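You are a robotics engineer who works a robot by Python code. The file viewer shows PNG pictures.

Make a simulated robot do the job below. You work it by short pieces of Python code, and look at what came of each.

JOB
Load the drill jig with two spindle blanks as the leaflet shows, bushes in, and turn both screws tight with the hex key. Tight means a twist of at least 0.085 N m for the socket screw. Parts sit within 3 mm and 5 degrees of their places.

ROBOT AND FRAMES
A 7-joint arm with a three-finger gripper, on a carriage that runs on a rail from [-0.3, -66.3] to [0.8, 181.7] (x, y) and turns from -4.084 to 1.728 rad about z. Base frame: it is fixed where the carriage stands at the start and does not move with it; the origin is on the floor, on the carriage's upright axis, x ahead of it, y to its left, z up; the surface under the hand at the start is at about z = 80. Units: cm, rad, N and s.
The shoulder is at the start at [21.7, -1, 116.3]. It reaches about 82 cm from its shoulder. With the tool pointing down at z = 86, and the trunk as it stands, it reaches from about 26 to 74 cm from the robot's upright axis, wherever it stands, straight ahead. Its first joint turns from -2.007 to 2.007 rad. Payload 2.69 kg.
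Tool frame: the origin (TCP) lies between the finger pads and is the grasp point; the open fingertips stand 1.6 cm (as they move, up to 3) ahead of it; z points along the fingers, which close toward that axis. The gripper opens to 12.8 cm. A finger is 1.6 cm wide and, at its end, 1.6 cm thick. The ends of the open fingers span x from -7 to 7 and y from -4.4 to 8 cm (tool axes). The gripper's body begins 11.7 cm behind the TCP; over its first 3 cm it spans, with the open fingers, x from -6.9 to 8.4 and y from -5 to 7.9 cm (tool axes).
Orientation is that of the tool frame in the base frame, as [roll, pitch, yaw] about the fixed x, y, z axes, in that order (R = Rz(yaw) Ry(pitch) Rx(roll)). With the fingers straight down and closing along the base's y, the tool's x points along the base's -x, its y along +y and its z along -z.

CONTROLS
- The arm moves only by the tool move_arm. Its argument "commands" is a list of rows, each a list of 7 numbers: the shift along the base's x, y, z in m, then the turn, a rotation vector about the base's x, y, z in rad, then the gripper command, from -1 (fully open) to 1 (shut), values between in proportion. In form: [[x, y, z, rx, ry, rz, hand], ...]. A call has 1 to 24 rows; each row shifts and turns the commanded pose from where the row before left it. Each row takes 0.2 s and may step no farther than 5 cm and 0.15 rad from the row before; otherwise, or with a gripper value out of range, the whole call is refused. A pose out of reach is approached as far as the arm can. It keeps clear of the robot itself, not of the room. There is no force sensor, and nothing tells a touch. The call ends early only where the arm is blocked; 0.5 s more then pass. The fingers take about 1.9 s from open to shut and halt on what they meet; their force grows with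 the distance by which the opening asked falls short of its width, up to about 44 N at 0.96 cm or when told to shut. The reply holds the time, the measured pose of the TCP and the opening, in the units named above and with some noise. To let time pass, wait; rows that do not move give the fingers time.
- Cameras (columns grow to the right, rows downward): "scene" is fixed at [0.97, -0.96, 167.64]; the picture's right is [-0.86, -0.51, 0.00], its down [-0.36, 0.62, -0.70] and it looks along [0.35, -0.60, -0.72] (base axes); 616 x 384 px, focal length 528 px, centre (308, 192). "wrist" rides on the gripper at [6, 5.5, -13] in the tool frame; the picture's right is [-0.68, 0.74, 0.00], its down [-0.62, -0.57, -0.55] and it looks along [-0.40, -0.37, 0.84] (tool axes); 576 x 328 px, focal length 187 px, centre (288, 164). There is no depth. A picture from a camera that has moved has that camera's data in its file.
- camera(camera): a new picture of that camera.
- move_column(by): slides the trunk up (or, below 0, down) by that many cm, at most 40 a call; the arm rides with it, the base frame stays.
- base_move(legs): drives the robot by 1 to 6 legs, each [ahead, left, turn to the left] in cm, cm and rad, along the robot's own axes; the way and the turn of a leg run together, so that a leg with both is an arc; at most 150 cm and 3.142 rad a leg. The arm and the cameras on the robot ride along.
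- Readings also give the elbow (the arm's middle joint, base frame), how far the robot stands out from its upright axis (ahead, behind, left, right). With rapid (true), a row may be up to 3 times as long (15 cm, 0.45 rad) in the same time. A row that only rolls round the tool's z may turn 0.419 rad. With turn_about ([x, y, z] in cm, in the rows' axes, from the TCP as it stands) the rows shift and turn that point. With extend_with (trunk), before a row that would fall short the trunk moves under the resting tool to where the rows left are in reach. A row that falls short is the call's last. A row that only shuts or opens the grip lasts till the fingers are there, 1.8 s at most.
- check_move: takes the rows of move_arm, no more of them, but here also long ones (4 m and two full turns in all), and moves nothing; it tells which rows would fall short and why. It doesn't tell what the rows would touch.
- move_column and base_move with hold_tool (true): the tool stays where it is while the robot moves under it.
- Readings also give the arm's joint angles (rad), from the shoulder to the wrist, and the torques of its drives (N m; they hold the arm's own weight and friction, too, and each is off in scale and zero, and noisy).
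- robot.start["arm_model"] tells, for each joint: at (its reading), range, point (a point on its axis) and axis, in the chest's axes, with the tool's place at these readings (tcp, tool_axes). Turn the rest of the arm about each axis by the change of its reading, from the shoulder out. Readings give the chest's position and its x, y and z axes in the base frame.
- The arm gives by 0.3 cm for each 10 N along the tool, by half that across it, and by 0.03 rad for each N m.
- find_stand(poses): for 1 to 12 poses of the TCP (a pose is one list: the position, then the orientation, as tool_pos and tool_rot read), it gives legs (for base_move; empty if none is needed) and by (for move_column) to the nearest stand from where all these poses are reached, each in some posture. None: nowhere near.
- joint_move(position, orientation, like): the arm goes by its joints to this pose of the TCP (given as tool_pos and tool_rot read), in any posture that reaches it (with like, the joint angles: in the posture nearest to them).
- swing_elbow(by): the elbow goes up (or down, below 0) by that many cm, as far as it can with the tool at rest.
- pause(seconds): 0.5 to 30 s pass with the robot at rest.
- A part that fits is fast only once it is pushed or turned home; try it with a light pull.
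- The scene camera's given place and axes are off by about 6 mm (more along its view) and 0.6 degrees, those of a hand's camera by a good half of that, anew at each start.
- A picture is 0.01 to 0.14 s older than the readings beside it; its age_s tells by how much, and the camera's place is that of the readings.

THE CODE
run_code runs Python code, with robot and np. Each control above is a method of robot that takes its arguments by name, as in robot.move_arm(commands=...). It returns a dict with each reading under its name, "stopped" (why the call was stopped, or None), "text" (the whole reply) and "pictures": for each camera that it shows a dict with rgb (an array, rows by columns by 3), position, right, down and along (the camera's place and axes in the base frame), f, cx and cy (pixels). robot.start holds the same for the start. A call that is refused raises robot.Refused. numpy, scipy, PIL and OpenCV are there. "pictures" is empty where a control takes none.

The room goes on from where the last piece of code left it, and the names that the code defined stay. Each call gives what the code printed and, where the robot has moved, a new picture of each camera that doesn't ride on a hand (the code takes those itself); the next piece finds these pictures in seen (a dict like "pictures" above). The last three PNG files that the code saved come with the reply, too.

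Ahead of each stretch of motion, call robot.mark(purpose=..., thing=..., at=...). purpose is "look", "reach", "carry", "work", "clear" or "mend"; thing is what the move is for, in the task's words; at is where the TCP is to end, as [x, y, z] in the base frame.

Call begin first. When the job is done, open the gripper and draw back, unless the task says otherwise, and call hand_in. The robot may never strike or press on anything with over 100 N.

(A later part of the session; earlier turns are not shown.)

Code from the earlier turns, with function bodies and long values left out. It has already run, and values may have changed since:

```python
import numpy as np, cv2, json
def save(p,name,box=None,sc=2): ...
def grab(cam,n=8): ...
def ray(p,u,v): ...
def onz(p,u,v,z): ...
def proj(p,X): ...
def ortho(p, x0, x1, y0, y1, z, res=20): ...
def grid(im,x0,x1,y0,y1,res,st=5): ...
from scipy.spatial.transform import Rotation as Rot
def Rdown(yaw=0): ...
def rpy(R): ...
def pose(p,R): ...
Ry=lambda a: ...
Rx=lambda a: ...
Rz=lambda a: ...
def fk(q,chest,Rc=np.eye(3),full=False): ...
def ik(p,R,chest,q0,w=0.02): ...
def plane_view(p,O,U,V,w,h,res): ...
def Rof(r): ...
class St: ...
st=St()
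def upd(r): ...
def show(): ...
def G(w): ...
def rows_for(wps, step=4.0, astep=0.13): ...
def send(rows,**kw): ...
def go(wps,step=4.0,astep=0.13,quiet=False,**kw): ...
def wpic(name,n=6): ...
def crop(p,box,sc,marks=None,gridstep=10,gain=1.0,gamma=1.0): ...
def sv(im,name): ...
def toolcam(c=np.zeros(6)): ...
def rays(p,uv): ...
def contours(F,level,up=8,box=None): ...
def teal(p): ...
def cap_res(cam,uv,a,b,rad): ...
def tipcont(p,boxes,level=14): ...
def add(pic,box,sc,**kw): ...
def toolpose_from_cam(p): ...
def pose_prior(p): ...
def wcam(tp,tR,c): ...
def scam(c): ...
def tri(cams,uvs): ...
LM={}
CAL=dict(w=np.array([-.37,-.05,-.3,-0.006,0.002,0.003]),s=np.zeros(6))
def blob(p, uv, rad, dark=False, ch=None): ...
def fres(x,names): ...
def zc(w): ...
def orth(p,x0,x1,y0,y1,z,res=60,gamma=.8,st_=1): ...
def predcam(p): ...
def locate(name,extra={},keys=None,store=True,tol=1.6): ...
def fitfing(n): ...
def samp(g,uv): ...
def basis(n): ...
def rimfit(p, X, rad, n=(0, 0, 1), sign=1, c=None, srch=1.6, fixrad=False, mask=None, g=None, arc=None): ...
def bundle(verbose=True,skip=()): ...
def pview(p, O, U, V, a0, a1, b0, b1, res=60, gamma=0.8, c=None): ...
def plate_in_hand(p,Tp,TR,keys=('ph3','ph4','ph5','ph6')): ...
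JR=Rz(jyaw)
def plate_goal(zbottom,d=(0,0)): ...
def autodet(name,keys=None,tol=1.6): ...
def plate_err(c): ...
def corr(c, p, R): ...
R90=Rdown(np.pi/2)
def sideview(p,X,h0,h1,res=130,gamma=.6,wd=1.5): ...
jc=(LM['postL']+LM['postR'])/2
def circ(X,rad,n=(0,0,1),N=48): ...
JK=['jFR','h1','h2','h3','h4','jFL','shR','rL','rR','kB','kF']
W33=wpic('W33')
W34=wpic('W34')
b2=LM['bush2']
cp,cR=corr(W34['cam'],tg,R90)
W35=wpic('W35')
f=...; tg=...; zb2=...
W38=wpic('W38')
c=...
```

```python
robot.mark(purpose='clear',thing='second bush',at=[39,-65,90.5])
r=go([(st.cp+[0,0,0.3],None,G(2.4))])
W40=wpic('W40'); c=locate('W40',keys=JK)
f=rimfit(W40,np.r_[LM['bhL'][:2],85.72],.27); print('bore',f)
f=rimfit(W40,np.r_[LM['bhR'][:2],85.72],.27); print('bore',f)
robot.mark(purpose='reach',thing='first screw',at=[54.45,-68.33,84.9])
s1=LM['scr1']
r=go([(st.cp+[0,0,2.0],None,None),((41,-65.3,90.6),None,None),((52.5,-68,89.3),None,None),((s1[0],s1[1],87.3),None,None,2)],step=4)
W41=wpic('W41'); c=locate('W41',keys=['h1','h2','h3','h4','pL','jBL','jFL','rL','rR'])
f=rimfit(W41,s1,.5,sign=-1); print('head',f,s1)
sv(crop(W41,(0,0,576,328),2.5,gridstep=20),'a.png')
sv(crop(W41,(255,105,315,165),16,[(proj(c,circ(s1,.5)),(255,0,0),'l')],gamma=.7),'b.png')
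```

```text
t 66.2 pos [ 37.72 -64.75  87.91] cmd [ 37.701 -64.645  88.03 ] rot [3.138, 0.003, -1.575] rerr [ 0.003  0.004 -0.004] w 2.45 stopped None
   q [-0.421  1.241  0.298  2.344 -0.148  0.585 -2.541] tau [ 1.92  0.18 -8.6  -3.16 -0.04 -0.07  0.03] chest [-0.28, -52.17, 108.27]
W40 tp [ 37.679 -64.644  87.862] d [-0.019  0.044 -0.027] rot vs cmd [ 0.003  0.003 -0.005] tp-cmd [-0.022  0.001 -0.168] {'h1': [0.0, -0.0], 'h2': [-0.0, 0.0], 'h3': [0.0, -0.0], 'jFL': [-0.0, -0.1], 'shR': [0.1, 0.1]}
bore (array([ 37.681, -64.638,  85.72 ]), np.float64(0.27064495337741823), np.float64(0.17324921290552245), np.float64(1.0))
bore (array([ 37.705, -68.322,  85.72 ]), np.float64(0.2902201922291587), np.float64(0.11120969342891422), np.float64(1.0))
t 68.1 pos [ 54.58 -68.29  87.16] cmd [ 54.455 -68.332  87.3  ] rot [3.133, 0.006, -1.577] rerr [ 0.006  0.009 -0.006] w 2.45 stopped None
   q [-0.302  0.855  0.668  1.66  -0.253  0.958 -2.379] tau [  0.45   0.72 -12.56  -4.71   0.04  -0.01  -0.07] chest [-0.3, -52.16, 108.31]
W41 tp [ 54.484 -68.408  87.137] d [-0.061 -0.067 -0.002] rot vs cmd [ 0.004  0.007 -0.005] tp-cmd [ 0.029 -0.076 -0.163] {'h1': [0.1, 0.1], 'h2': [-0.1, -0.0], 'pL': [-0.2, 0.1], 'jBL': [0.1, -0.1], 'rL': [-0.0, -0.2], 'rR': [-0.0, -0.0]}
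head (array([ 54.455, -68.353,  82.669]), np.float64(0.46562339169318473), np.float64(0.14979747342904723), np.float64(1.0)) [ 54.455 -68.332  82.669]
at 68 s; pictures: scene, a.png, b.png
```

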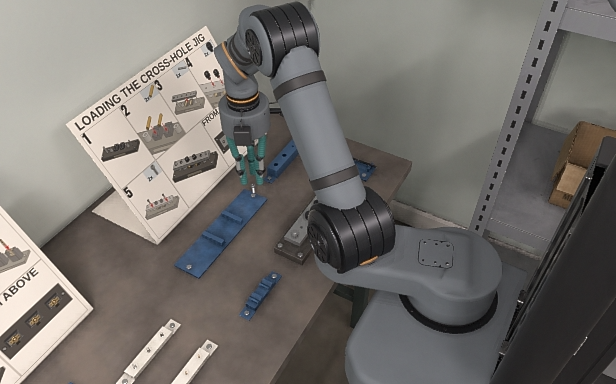

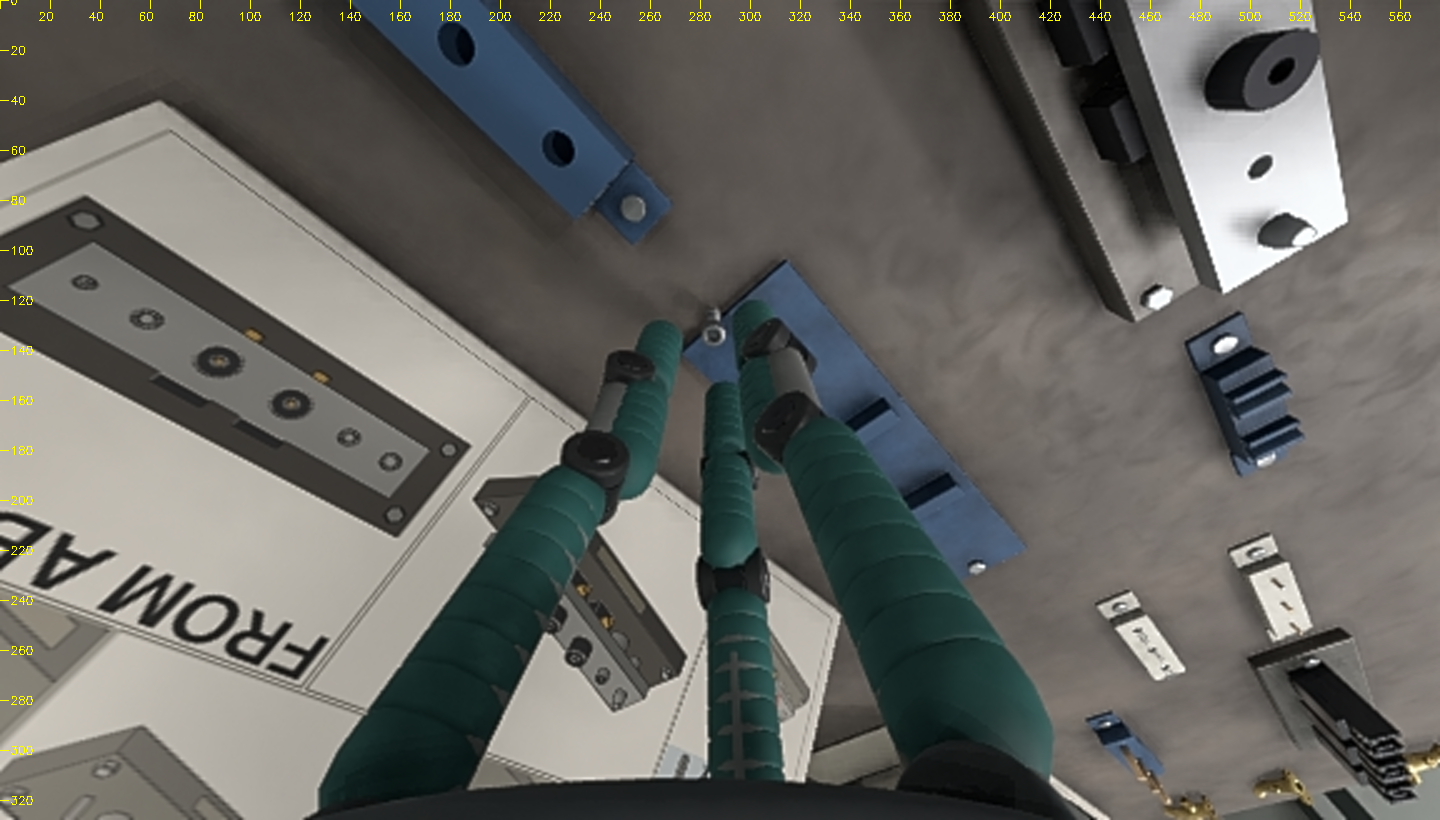

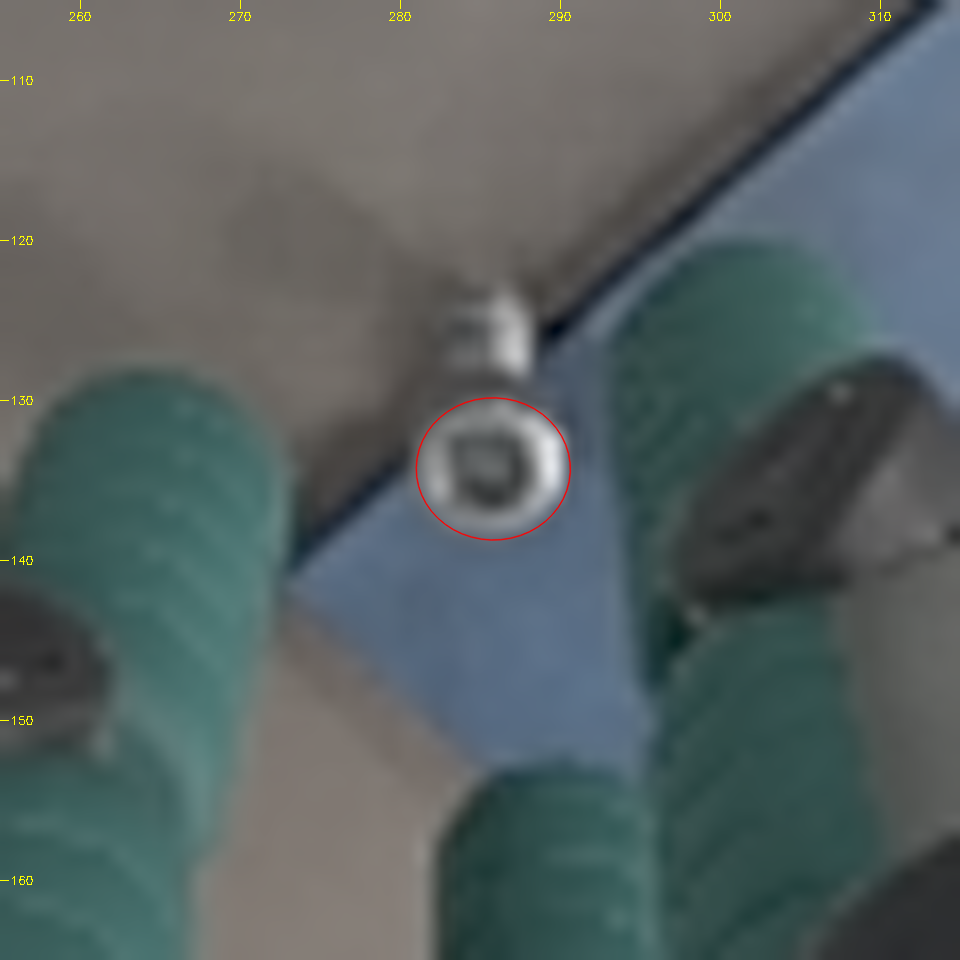

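```python
s1=np.array([54.455,-68.345,82.64]); 
tg=np.array([s1[0],s1[1],84.87]); cp,cR=corr(W41['cam'],tg,R90)
cR=Rot.from_rotvec([0.001,0.002,0]).as_matrix()@cR
r=go([(cp+[0,0,0.8],cR,None,1),(cp,None,None,2)])
W42=wpic('W42'); c=locate('W42',keys=['h1','h2','h3','h4','pL','jBL','jFL','rL','rR']); tc=toolcam(CAL['w'])
print('rot',Rot.from_matrix(c['tR']@R90.T).as_rotvec())
f=rimfit(W42,[0,0,c['tp'][2]-s1[2]],.47,sign=-1,c=tc); print('head in tool',f)
sv(crop(W42,(255,115,315,175),16,[(proj(tc,circ([0,0,c['tp'][2]-s1[2]],.5)),(0,255,0),'l')],gamma=.7),'b.png')
```

```text
t 69.0 pos [ 54.5  -68.22  84.8 ] cmd [ 54.426 -68.269  85.033] rot [3.14, -0.001, -1.568] rerr [ 0.002  0.007 -0.003] w 2.45 stopped None
   q [-0.319  0.873  0.717  1.681 -0.232  0.866 -2.356] tau [  0.88   0.27 -12.89  -4.39  -0.05  -0.14  -0.01] chest [-0.28, -52.16, 108.31]
W42 tp [ 54.499 -68.335  84.817] d [-0.044 -0.096  0.019] rot vs cmd [ 0.001  0.007 -0.002] tp-cmd [ 0.073 -0.066 -0.216] {'h1': [0.1, 0.1], 'h2': [-0.2, -0.1], 'jBL': [0.2, -0.1], 'rR': [-0.2, -0.1]}
rot [-0.002  0.002  0.003]
head in tool (array([0.022, 0.005, 2.177]), np.float64(0.47271144587175845), np.float64(0.16288207443541433), np.float64(1.0))
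at 69 s; pictures: scene, b.png
```

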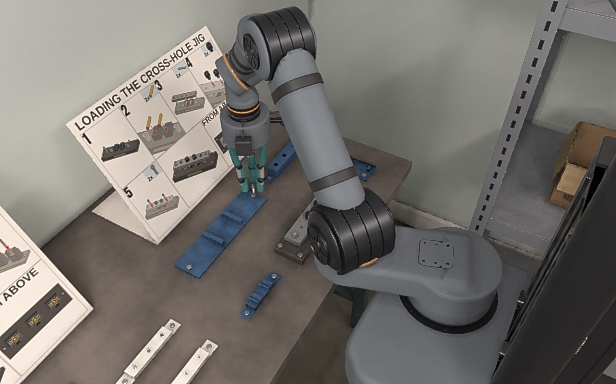

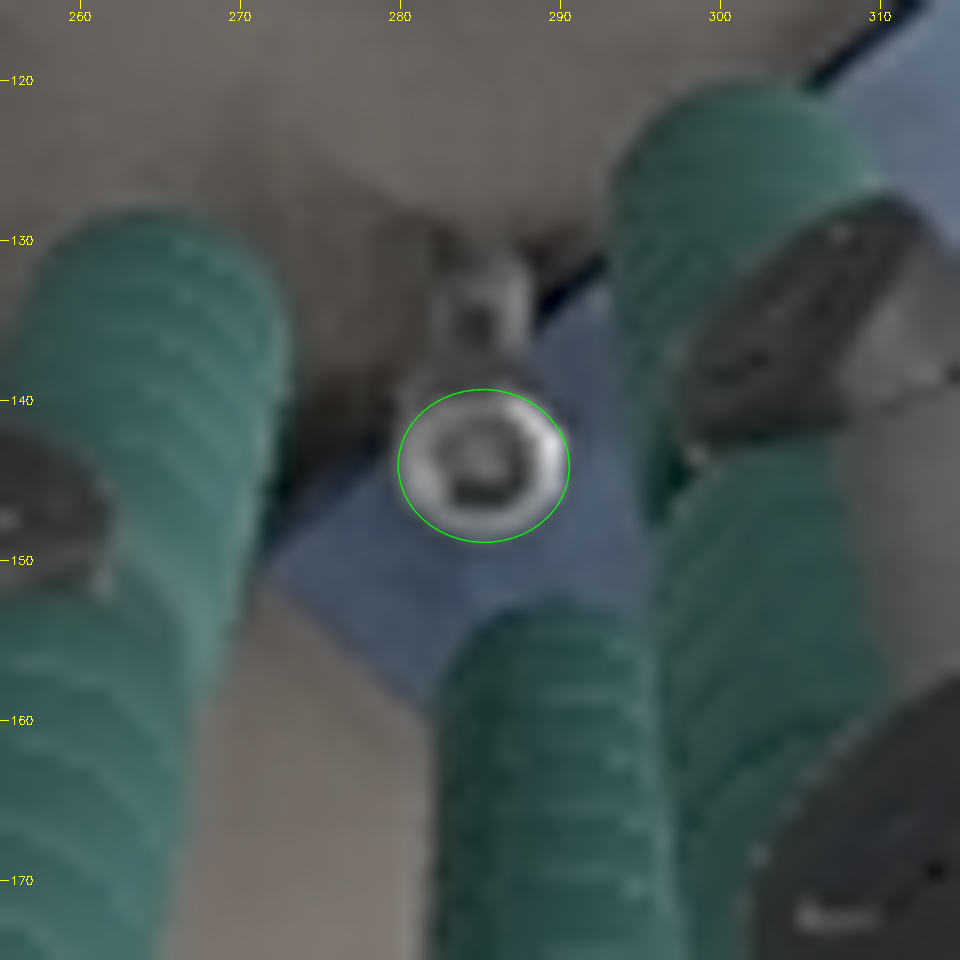

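```python
r=go([(st.cp+[0,0,0.06],None,G(1.5)),(None,None,G(0.4)),(None,None,None)])
W43=wpic('W43'); c=locate('W43',keys=['h1','h2','h3','h4','pL','jBL','jFL','rL','rR']); zs=c['tp'][2]-s1[2]
f=rimfit(W43,[0,0,zs],.47,sign=-1,c=tc); print('head in tool',f)
robot.mark(purpose='carry',thing='first screw',at=[37.7,-61.5,88.5])
off=np.array([0.03,0.02,0.18]); tg=np.r_[LM['shL'][:2],89.95]
Rc=Rot.from_rotvec([0.0,-0.003,0]).as_matrix()@R90
r=go([(st.cp+[0,0,0.6],None,None,2),((53.3,-67.8,89),Rc,None),((47,-65,91.2),None,None),((39.3,-61.9,91.3),None,None),(tg+off+[0,0,.7],None,None),(tg+off,None,None,2)],step=3.8)
W44=wpic('W44'); c=locate('W44',keys=JK+['pL','jBL'])
print('rot',Rot.from_matrix(c['tR']@R90.T).as_rotvec())
f=rimfit(W44,[0,0,zs],.47,sign=-1,c=tc); print('head in tool',f)
print('tip',c['tp']+c['tR']@[0,0,zs+2.6],LM['shL'])
sv(np.hstack([crop(W43,(265,115,305,160),15,gamma=.7),crop(W44,(265,115,305,160),15,[(proj(c,circ(LM['shL'],.32)),(255,0,0),'l'),(proj(tc,circ([0,0,zs],.5)),(0,255,0),'l'),(proj(tc,circ([0,0,zs+2.45],.3)),(0,255,0),'l')],gamma=.7)]),'b.png')
sv(np.hstack([sideview(W41,np.r_[(jc+JR[:,0]*7.52)[:2],0],3,7),sideview(W41,LM['bhL'],3,7),sideview(W44,LM['bhL'],3,7)]),'a.png')
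```

```text
t 70.3 pos [ 54.41 -68.35  84.9 ] cmd [ 54.426 -68.269  85.093] rot [-3.136, 0.002, -1.567] rerr [ 0.005 -0.    -0.002] w 0.83 stopped None
   q [-0.319  0.878  0.71   1.689 -0.218  0.859 -2.37 ] tau [  1.37  -0.29 -12.4   -4.64  -0.05   0.03   0.02] chest [-0.3, -52.16, 108.31]
W43 tp [ 54.436 -68.336  84.947] d [ 0.    -0.029 -0.019] rot vs cmd [ 0.004 -0.001 -0.002] tp-cmd [ 0.01  -0.067 -0.146] {'h1': [0.1, 0.1], 'h2': [-0.1, -0.0], 'pL': [-0.1, 0.2], 'jBL': [0.1, -0.0], 'rL': [-0.1, -0.5], 'rR': [-0.0, 0.1]}
head in tool None
t 72.9 pos [ 37.7  -61.54  89.86] cmd [ 37.727 -61.445  90.13 ] rot [-3.14, 0.002, -1.574] rerr [ 0.002  0.001 -0.003] w 0.83 stopped None
   q [-0.459  1.201  0.192  2.389 -0.162  0.653 -2.487] tau [ 0.99  0.03 -7.11 -3.51 -0.05 -0.1   0.05] chest [-0.3, -52.16, 108.31]
W44 tp [ 37.712 -61.493  89.946] d [0.019 0.02  0.113] rot vs cmd [ 0.002  0.001 -0.005] tp-cmd [-0.015 -0.048 -0.184] {'h1': [0.1, 0.0], 'h2': [0.0, 0.0], 'h3': [-0.1, -0.0], 'jFL': [-0.0, -0.1], 'shR': [0.1, 0.0], 'rL': [0.0, 0.2], 'rR': [-0.0, 0.0]}
rot [ 0.002 -0.002 -0.005]
head in tool None
tip [ 37.721 -61.484  85.04 ] [ 37.697 -61.465  84.58 ]
at 73 s; pictures: scene, b.png, a.png
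```

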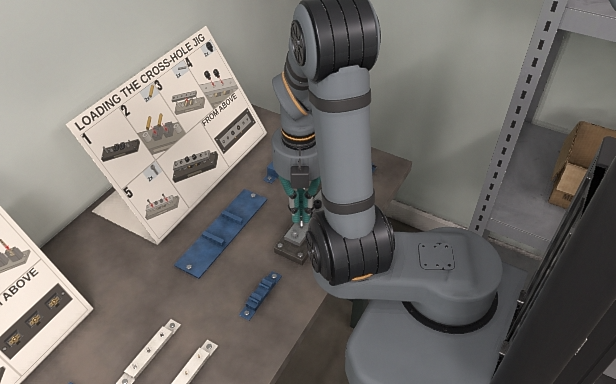

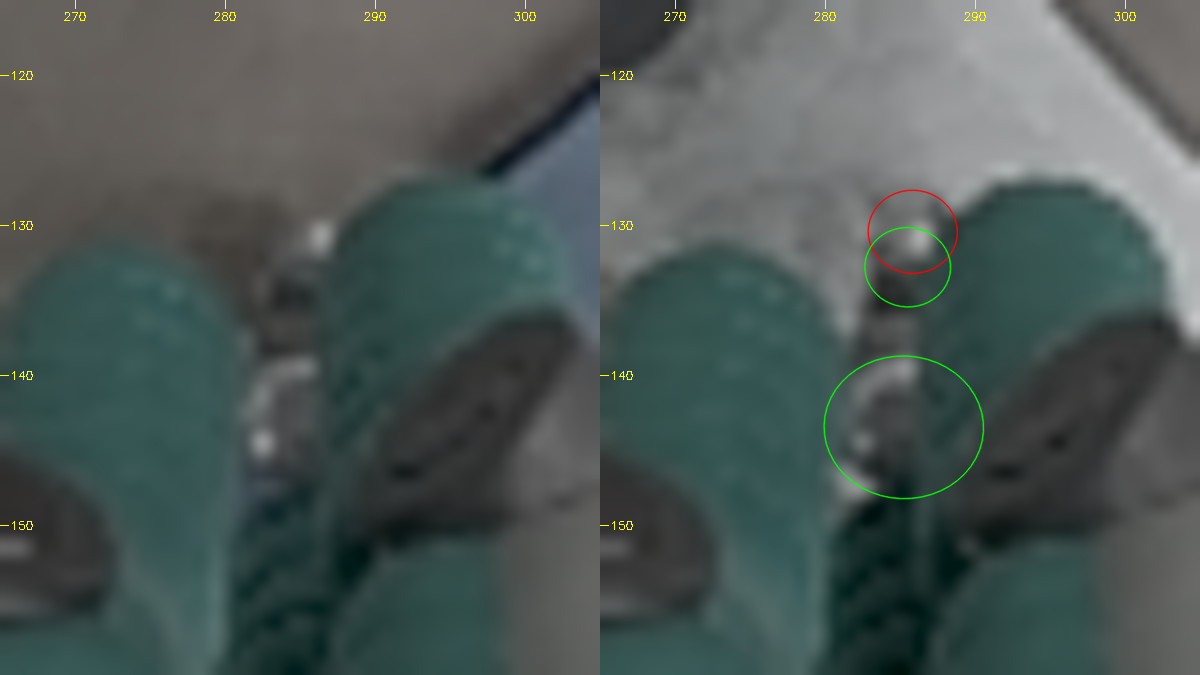

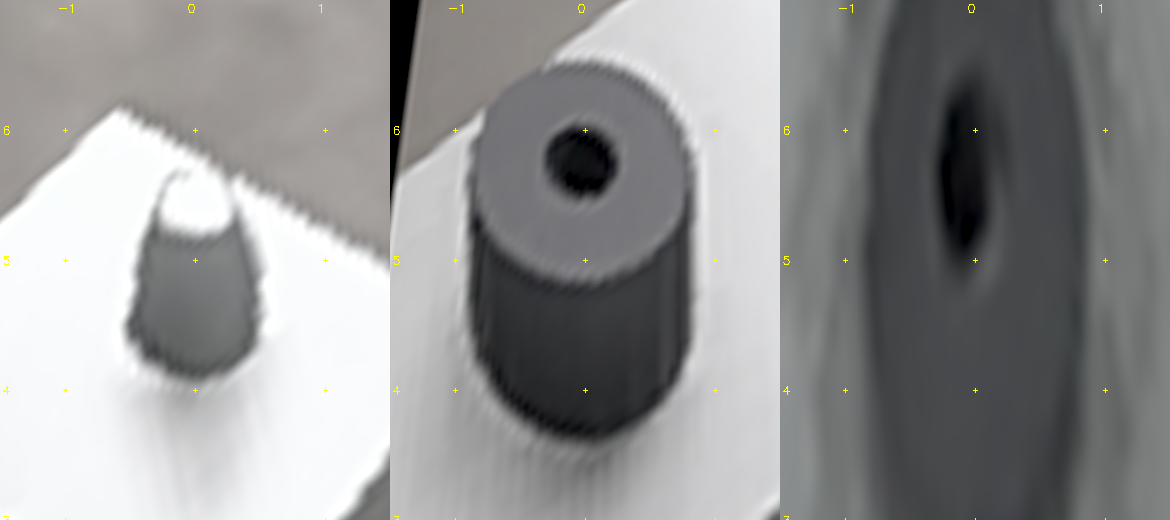

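```python
def zoom(p,box,sc,lo,hi,marks=None):
    q=dict(rgbf=np.clip((p['rgbf']-lo)/(hi-lo),0,1)*255); return crop(q,box,sc,marks,gridstep=5)
W44b=grab('wrist',24)
sv(np.hstack([zoom(W42,(276,122,296,152),22,10,130),zoom(W43,(276,122,296,152),22,10,130),zoom(W44b,(276,122,296,152),22,10,170)]),'a.png')
S2=grab('scene',16); S2['cam']=scam(CAL['s'])
c=W44['cam']
sv(crop(S2,(280,200,325,245),22,[(proj(S2['cam'],[c['tp']+c['tR']@[0,0,z] for z in(zs,zs+.6,zs+2.6)]),(255,0,0)),(proj(S2['cam'],circ(LM['shL'],.32)),(0,255,0),'l')],gamma=.7),'b.png')
```

```text
at 73 s; pictures: a.png, b.png
```

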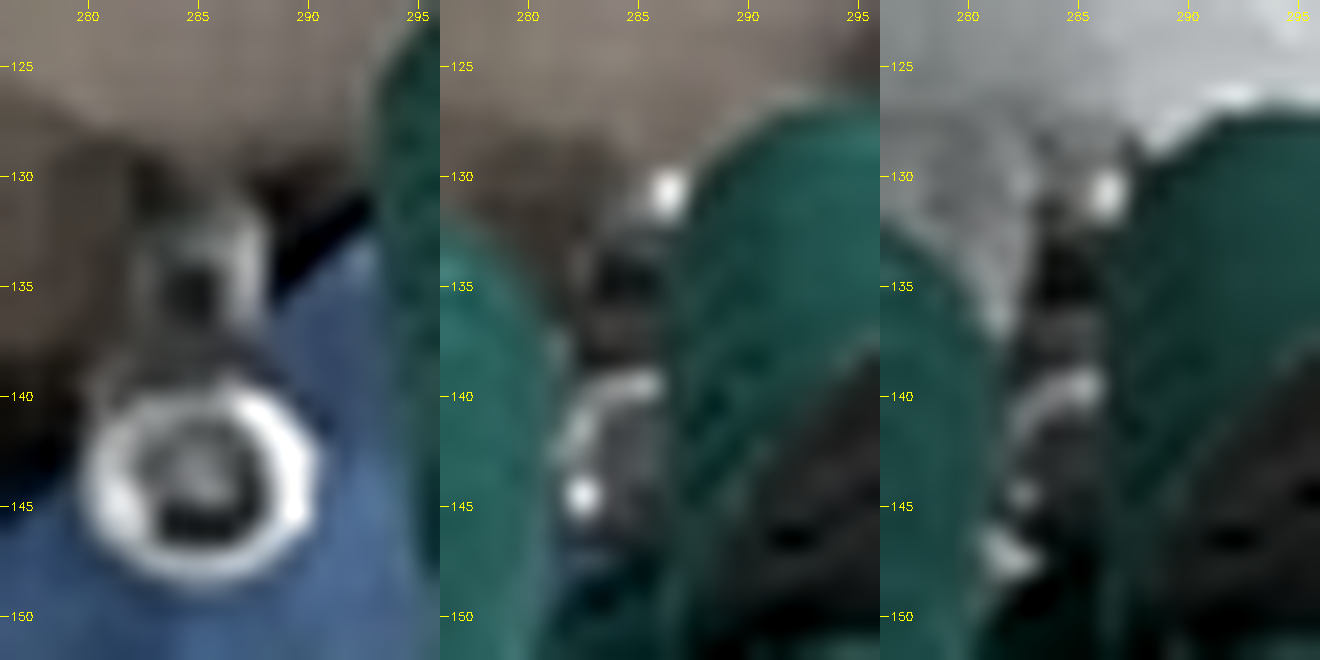

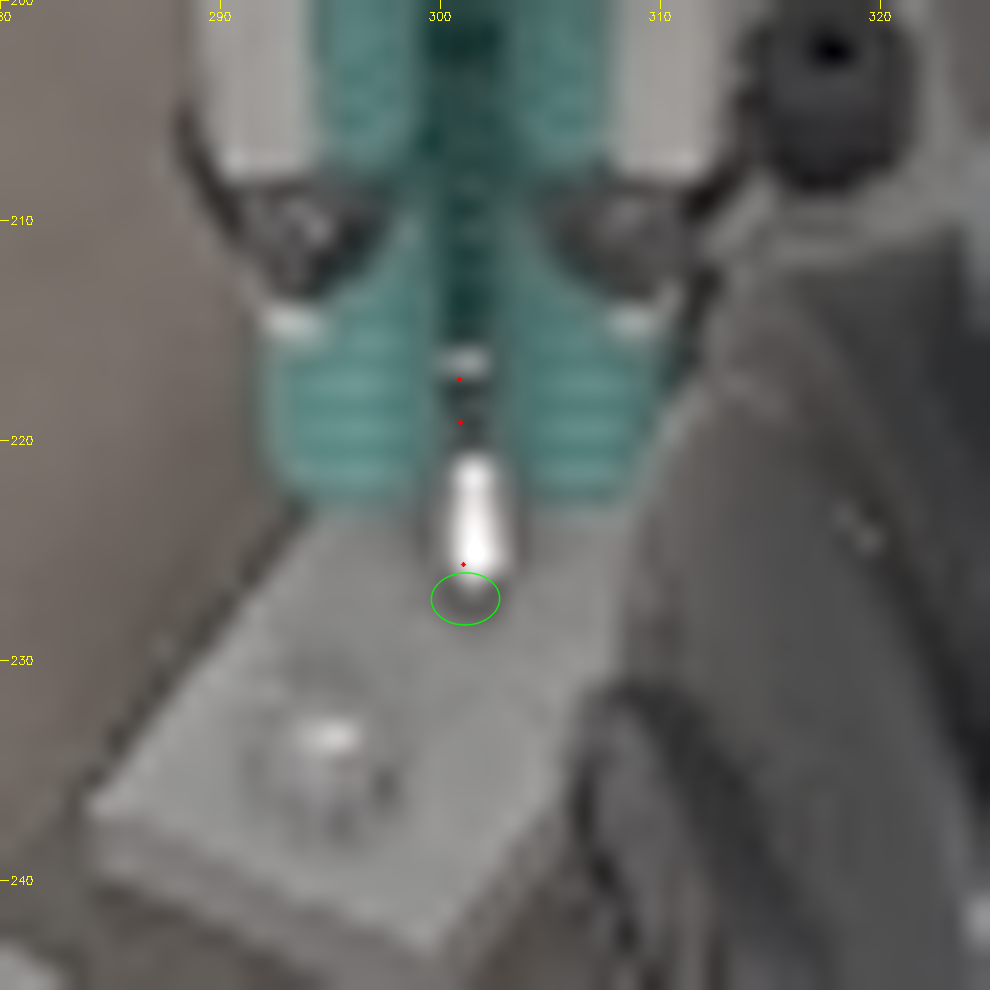

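```python
JK2=JK+['pL','jBL']
def tipinfo(c): print('   head top z %.2f tip'%(c['tp'][2]-zs),c['tp']+c['tR']@[0,0,zs+2.6],'rot',Rot.from_matrix(c['tR']@R90.T).as_rotvec())
r=go([(st.cp+[-0.01,0.01,-0.9],None,None,4)])
W45=wpic('W45'); c=locate('W45',keys=JK2); tipinfo(c)
if c['tp'][2]-st.cp[2]<-0.1:
    r=go([(st.cp+[0,0,-0.75],None,None,4)])
    W46=wpic('W46'); c=locate('W46',keys=JK2); tipinfo(c)
    sv(np.hstack([zoom(W45,(270,118,300,155),20,10,170),zoom(W46,(270,118,300,155),20,10,170)]),'a.png')
```

```text
t 73.9 pos [ 37.67 -61.52  89.12] cmd [ 37.717 -61.435  89.23 ] rot [-3.141, 0.002, -1.576] rerr [ 0.002  0.002 -0.005] w 0.83 stopped None
   q [-0.463  1.204  0.22   2.4   -0.148  0.607 -2.475] tau [ 0.66  0.23 -7.79 -3.46 -0.03 -0.1  -0.01] chest [-0.29, -52.17, 108.31]
W45 tp [ 37.717 -61.483  89.055] d [ 0.036 -0.046 -0.09 ] rot vs cmd [ 0.003  0.002 -0.005] tp-cmd [-0.    -0.048 -0.175] {'h1': [-0.0, -0.0], 'h2': [-0.0, -0.1], 'jFL': [-0.1, -0.1], 'shR': [0.1, 0.1], 'rL': [-0.1, -0.0], 'rR': [-0.0, -0.0]}
   head top z 86.75 tip [ 37.722 -61.467  84.148] rot [ 0.003 -0.001 -0.005]
t 75.1 pos [ 37.75 -61.54  88.42] cmd [ 37.717 -61.435  88.48 ] rot [-3.141, 0.002, -1.574] rerr [ 0.002  0.002 -0.003] w 0.83 stopped None
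   q [-0.466  1.21   0.248  2.41  -0.136  0.562 -2.464] tau [ 1.38  0.19 -7.93 -2.9  -0.05 -0.05  0.03] chest [-0.29, -52.16, 108.31]
W46 tp [ 37.741 -61.5    88.243] d [-0.025  0.007 -0.083] rot vs cmd [ 0.003  0.003 -0.004] tp-cmd [ 0.024 -0.065 -0.237] {'h1': [0.0, 0.0], 'h2': [-0.1, -0.1], 'jFL': [-0.1, -0.0], 'shR': [0.3, 0.0], 'rL': [-0.1, -0.1], 'rR': [-0.1, 0.0]}
   head top z 85.94 tip [ 37.743 -61.487  83.336] rot [ 0.003 -0.    -0.004]
at 75 s; pictures: scene, a.png
```

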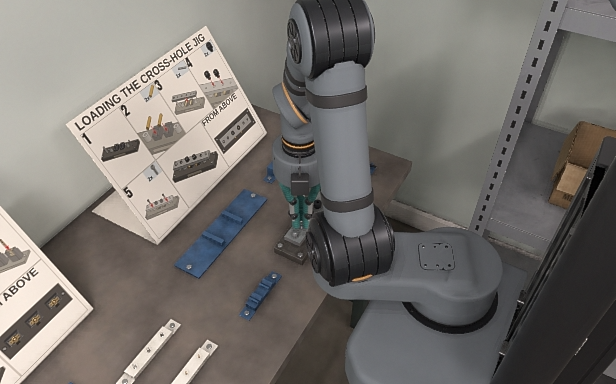

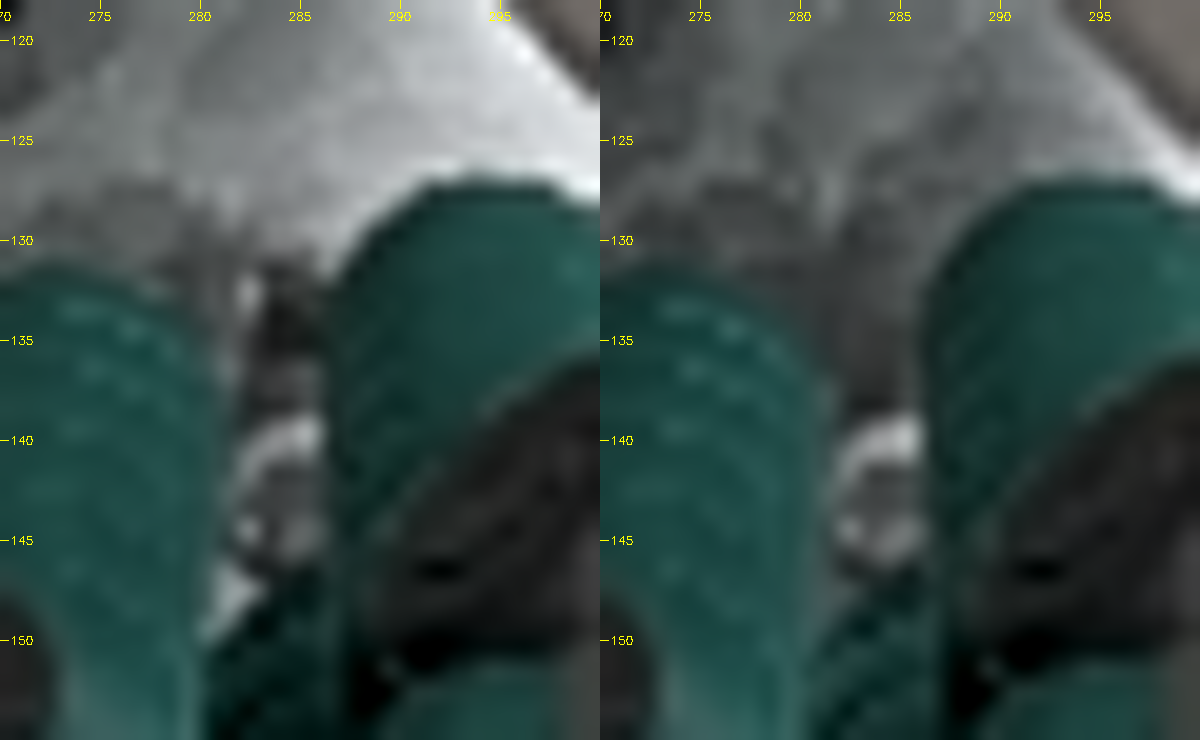

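```python
r=go([(st.cp+[-0.02,0.01,-0.35],None,None,2)])
W47=wpic('W47'); c=locate('W47',keys=JK2); tipinfo(c)
sv(np.hstack([zoom(W46,(270,118,300,155),20,10,170),zoom(W47,(270,118,300,155),20,10,170)]),'a.png')
```

```text
t 76.1 pos [ 37.66 -61.5   88.02] cmd [ 37.697 -61.425  88.13 ] rot [-3.14, 0.002, -1.574] rerr [ 0.002  0.001 -0.003] w 0.83 stopped None
   q [-0.55   1.309  0.293  2.361 -0.136  0.565 -2.484] tau [ 2.17 -0.23 -8.28 -2.76 -0.21  0.07  0.11] chest [-0.37, -51.98, 108.44]
W47 tp [ 37.738 -61.447  87.959] d [ 0.004 -0.019 -0.049] rot vs cmd [ 0.002  0.001 -0.005] tp-cmd [ 0.042 -0.022 -0.171] {'h1': [0.0, 0.0], 'h2': [-0.1, -0.0], 'jFL': [-0.1, -0.1], 'shR': [0.2, 0.0], 'rL': [-0.1, 0.0]}
   head top z 85.65 tip [ 37.748 -61.436  83.053] rot [ 0.002 -0.002 -0.005]
at 76 s; pictures: scene, a.png
```

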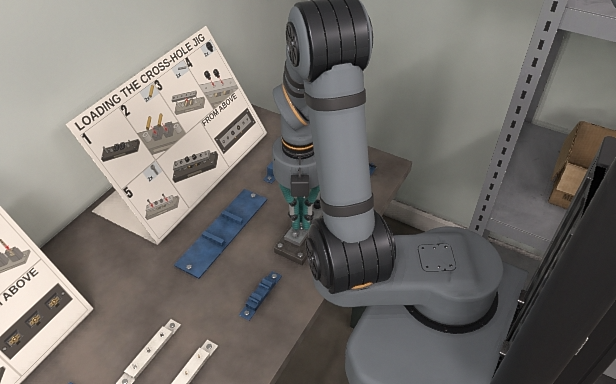

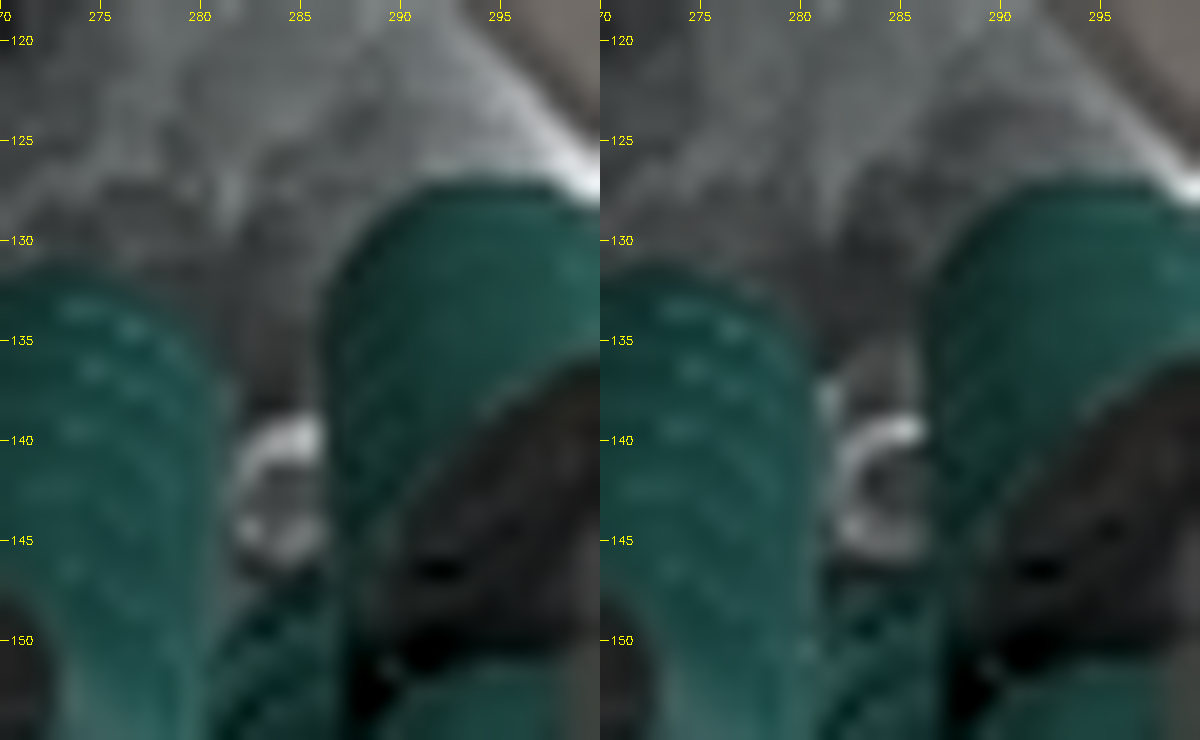

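```python
r=go([(st.cp+[-0.02,0,-0.16],None,None,1)])
W48=wpic('W48'); c=locate('W48',keys=JK2); tipinfo(c)
sv(np.hstack([zoom(W47,(270,118,300,155),20,10,170),zoom(W48,(270,118,300,155),20,10,170)]),'a.png')
```

```text
t 76.4 pos [ 37.65 -61.5   88.01] cmd [ 37.677 -61.425  87.97 ] rot [-3.138, 0.002, -1.574] rerr [ 0.002 -0.001 -0.003] w 0.83 stopped None
   q [-0.55   1.307  0.291  2.363 -0.134  0.564 -2.482] tau [ 3.4   1.43 -7.03 -1.96 -0.42 -0.12 -0.05] chest [-0.37, -52.02, 108.45]
W48 tp [ 37.735 -61.449  87.951] d [ 0.011 -0.02  -0.049] rot vs cmd [ 0.002 -0.    -0.005] tp-cmd [ 0.058 -0.024 -0.019] {'h1': [0.0, -0.0], 'h2': [-0.1, -0.1], 'jFL': [-0.0, -0.1], 'shR': [0.1, 0.1], 'rL': [-0.1, 0.0], 'rR': [-0.1, 0.0]}
   head top z 85.64 tip [ 37.751 -61.439  83.044] rot [ 0.002 -0.003 -0.005]
at 76 s; pictures: scene, a.png
```

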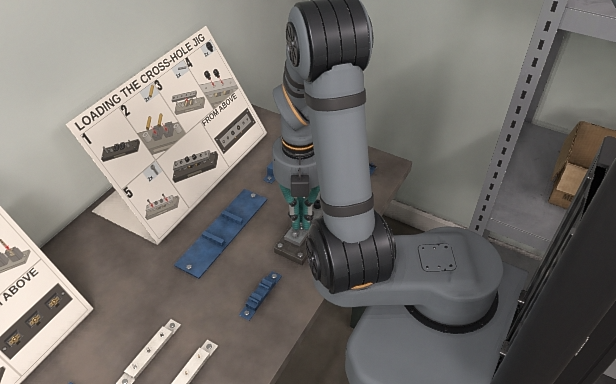

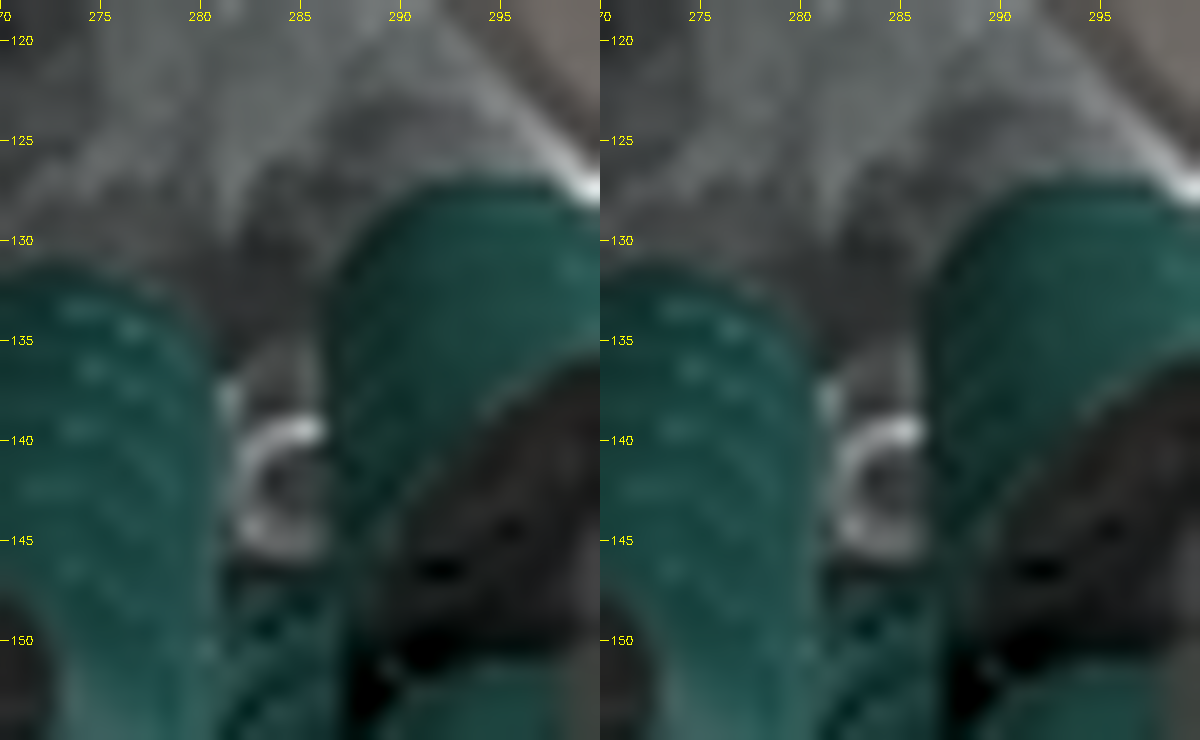

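```python
robot.mark(purpose='work',thing='first screw',at=[37.7,-61.47,88.0])
r=go([(st.cp+[0.0,-0.01,0.2],None,G(1.5))])
W49=wpic('W49',16); c=locate('W49',keys=JK2); tipinfo(c)
f=rimfit(W49,np.r_[LM['shL'][:2],85.64],.47,sign=-1,mask=np.zeros((328,576),np.uint8),arc=None); print('head',f)
sv(np.hstack([zoom(W42,(270,118,300,155),20,10,170),zoom(W49,(270,118,300,155),20,10,170,[(proj(c,circ(np.r_[LM['shL'][:2],85.64],.5)),(255,0,0),'l')])]),'a.png')
```

```text
t 77.1 pos [ 37.67 -61.63  87.98] cmd [ 37.677 -61.435  88.17 ] rot [-3.138, 0.002, -1.574] rerr [ 0.002 -0.001 -0.003] w 1.48 stopped None
   q [-0.548  1.311  0.288  2.368 -0.134  0.562 -2.487] tau [ 1.01 -0.16 -7.73 -3.35 -0.14  0.01  0.06] chest [-0.31, -51.96, 108.33]
W49 tp [ 37.64  -61.508  87.942] d [-0.005 -0.026 -0.017] rot vs cmd [ 0.002 -0.001 -0.004] tp-cmd [-0.037 -0.072 -0.228] {'h1': [-0.0, -0.0], 'h2': [-0.1, -0.1], 'jFL': [-0.1, -0.1], 'shR': [0.1, 0.1]}
   head top z 85.63 tip [ 37.659 -61.497  83.035] rot [ 0.002 -0.004 -0.004]
head (array([ 37.67 , -61.448,  85.64 ]), np.float64(0.44938798933196167), np.float64(0.41530665167502173), np.float64(0.875))
at 77 s; pictures: scene, a.png
```

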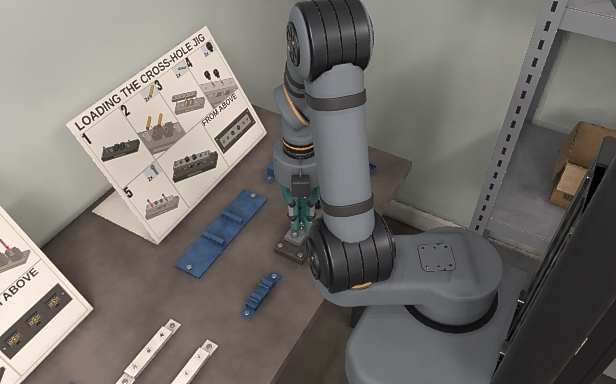

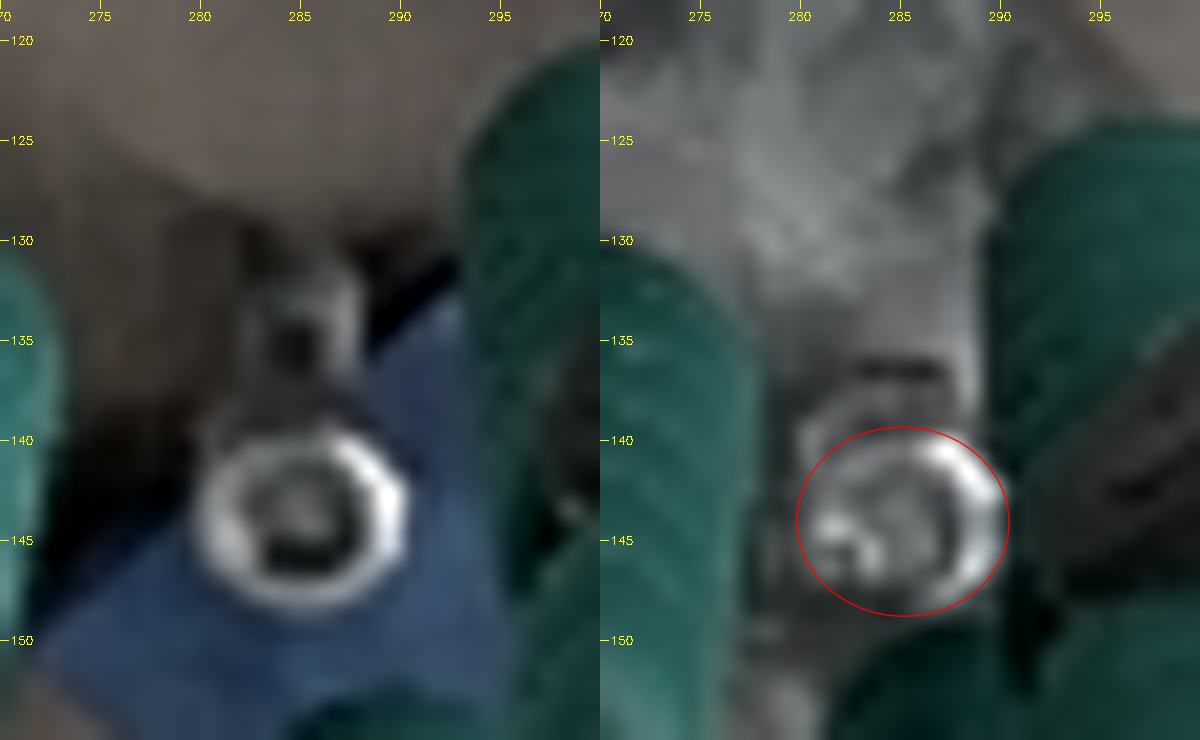

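```python
def spin_rows(ang,g=None,step=0.405):
    # ang>0: clockwise seen from above (about the tool's z)
    n=int(np.ceil(abs(ang)/step)); a=np.array([0,0,-1.0])*ang/n
    return [[0,0,0,float(a[0]),float(a[1]),float(a[2]),st.g if g is None else g] for i in range(n)]
ALLK=['jFR','jFL','jBL','jBR','h1','h2','h3','h4','shR','rL','rR','kB','kF','pL']
def axinfo(c,z=2.4):
    a=c['tp']+c['tR']@[0,0,z]; print('   axis pt',a,'lean',c['tR'][:2,2])
cR=Rot.from_rotvec([-0.002,0.003,0]).as_matrix()@st.cR
r=go([(st.cp+[0.04,0.04,0.0],cR,None,1),(None,None,G(0.4)),(st.cp+[0.04,0.04,-0.12],None,None)])
W50=wpic('W50'); c=locate('W50',keys=JK2); axinfo(c)
r=send(spin_rows(np.radians(300))); show()
W51=wpic('W51'); c=locate('W51',keys=ALLK); axinfo(c)
sv(crop(W51,(0,0,576,328),2.5,gridstep=20),'a.png')
sv(np.hstack([zoom(W50,(270,118,300,155),20,10,170),zoom(W51,(270,118,300,155),20,10,170)]),'b.png')
```

```text
t 78.4 pos [ 37.69 -61.53  87.95] cmd [ 37.717 -61.395  88.05 ] rot [3.138, -0.002, -1.572] rerr [ 0.     0.004 -0.001] w 0.84 stopped None
   q [-0.552  1.304  0.293  2.361 -0.152  0.565 -2.461] tau [ 3.32  1.27 -7.71 -2.11 -0.34 -0.1  -0.05] chest [-0.32, -51.94, 108.34]
W50 tp [ 37.755 -61.447  87.935] d [0.019 0.051 0.002] rot vs cmd [ 0.     0.003 -0.003] tp-cmd [ 0.038 -0.052 -0.115] {'h1': [-0.0, 0.0], 'h2': [-0.2, -0.0], 'jFL': [0.0, -0.1], 'shR': [0.3, 0.1], 'rL': [-0.2, -0.1], 'rR': [-0.0, 0.0]}
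   axis pt [ 37.747 -61.451  85.535] lean [-0.003 -0.002]
t 81.5 pos [ 37.77 -61.47  87.81] cmd [ 37.717 -61.395  88.05 ] rot [-3.14, -0.003, -0.532] rerr [ 0.001 -0.002 -0.008] w 0.84 stopped None
   q [-0.763  1.538  0.358  2.217 -0.162  0.656  2.719] tau [ 0.96 -0.05 -9.22 -3.79 -0.14  0.02  0.01] chest [-0.31, -52.07, 108.11]
W51 tp [ 37.688 -61.425  87.835] d [-0.061  0.02   0.014] rot vs cmd [ 0.001 -0.002 -0.009] tp-cmd [-0.029 -0.03  -0.215] {'shR': [0.0, 0.0], 'rL': [0.1, 0.1], 'pL': [0.0, -0.0]}
   axis pt [ 37.697 -61.425  85.435] lean [0.004 0.   ]
at 81 s; pictures: scene, a.png, b.png
```

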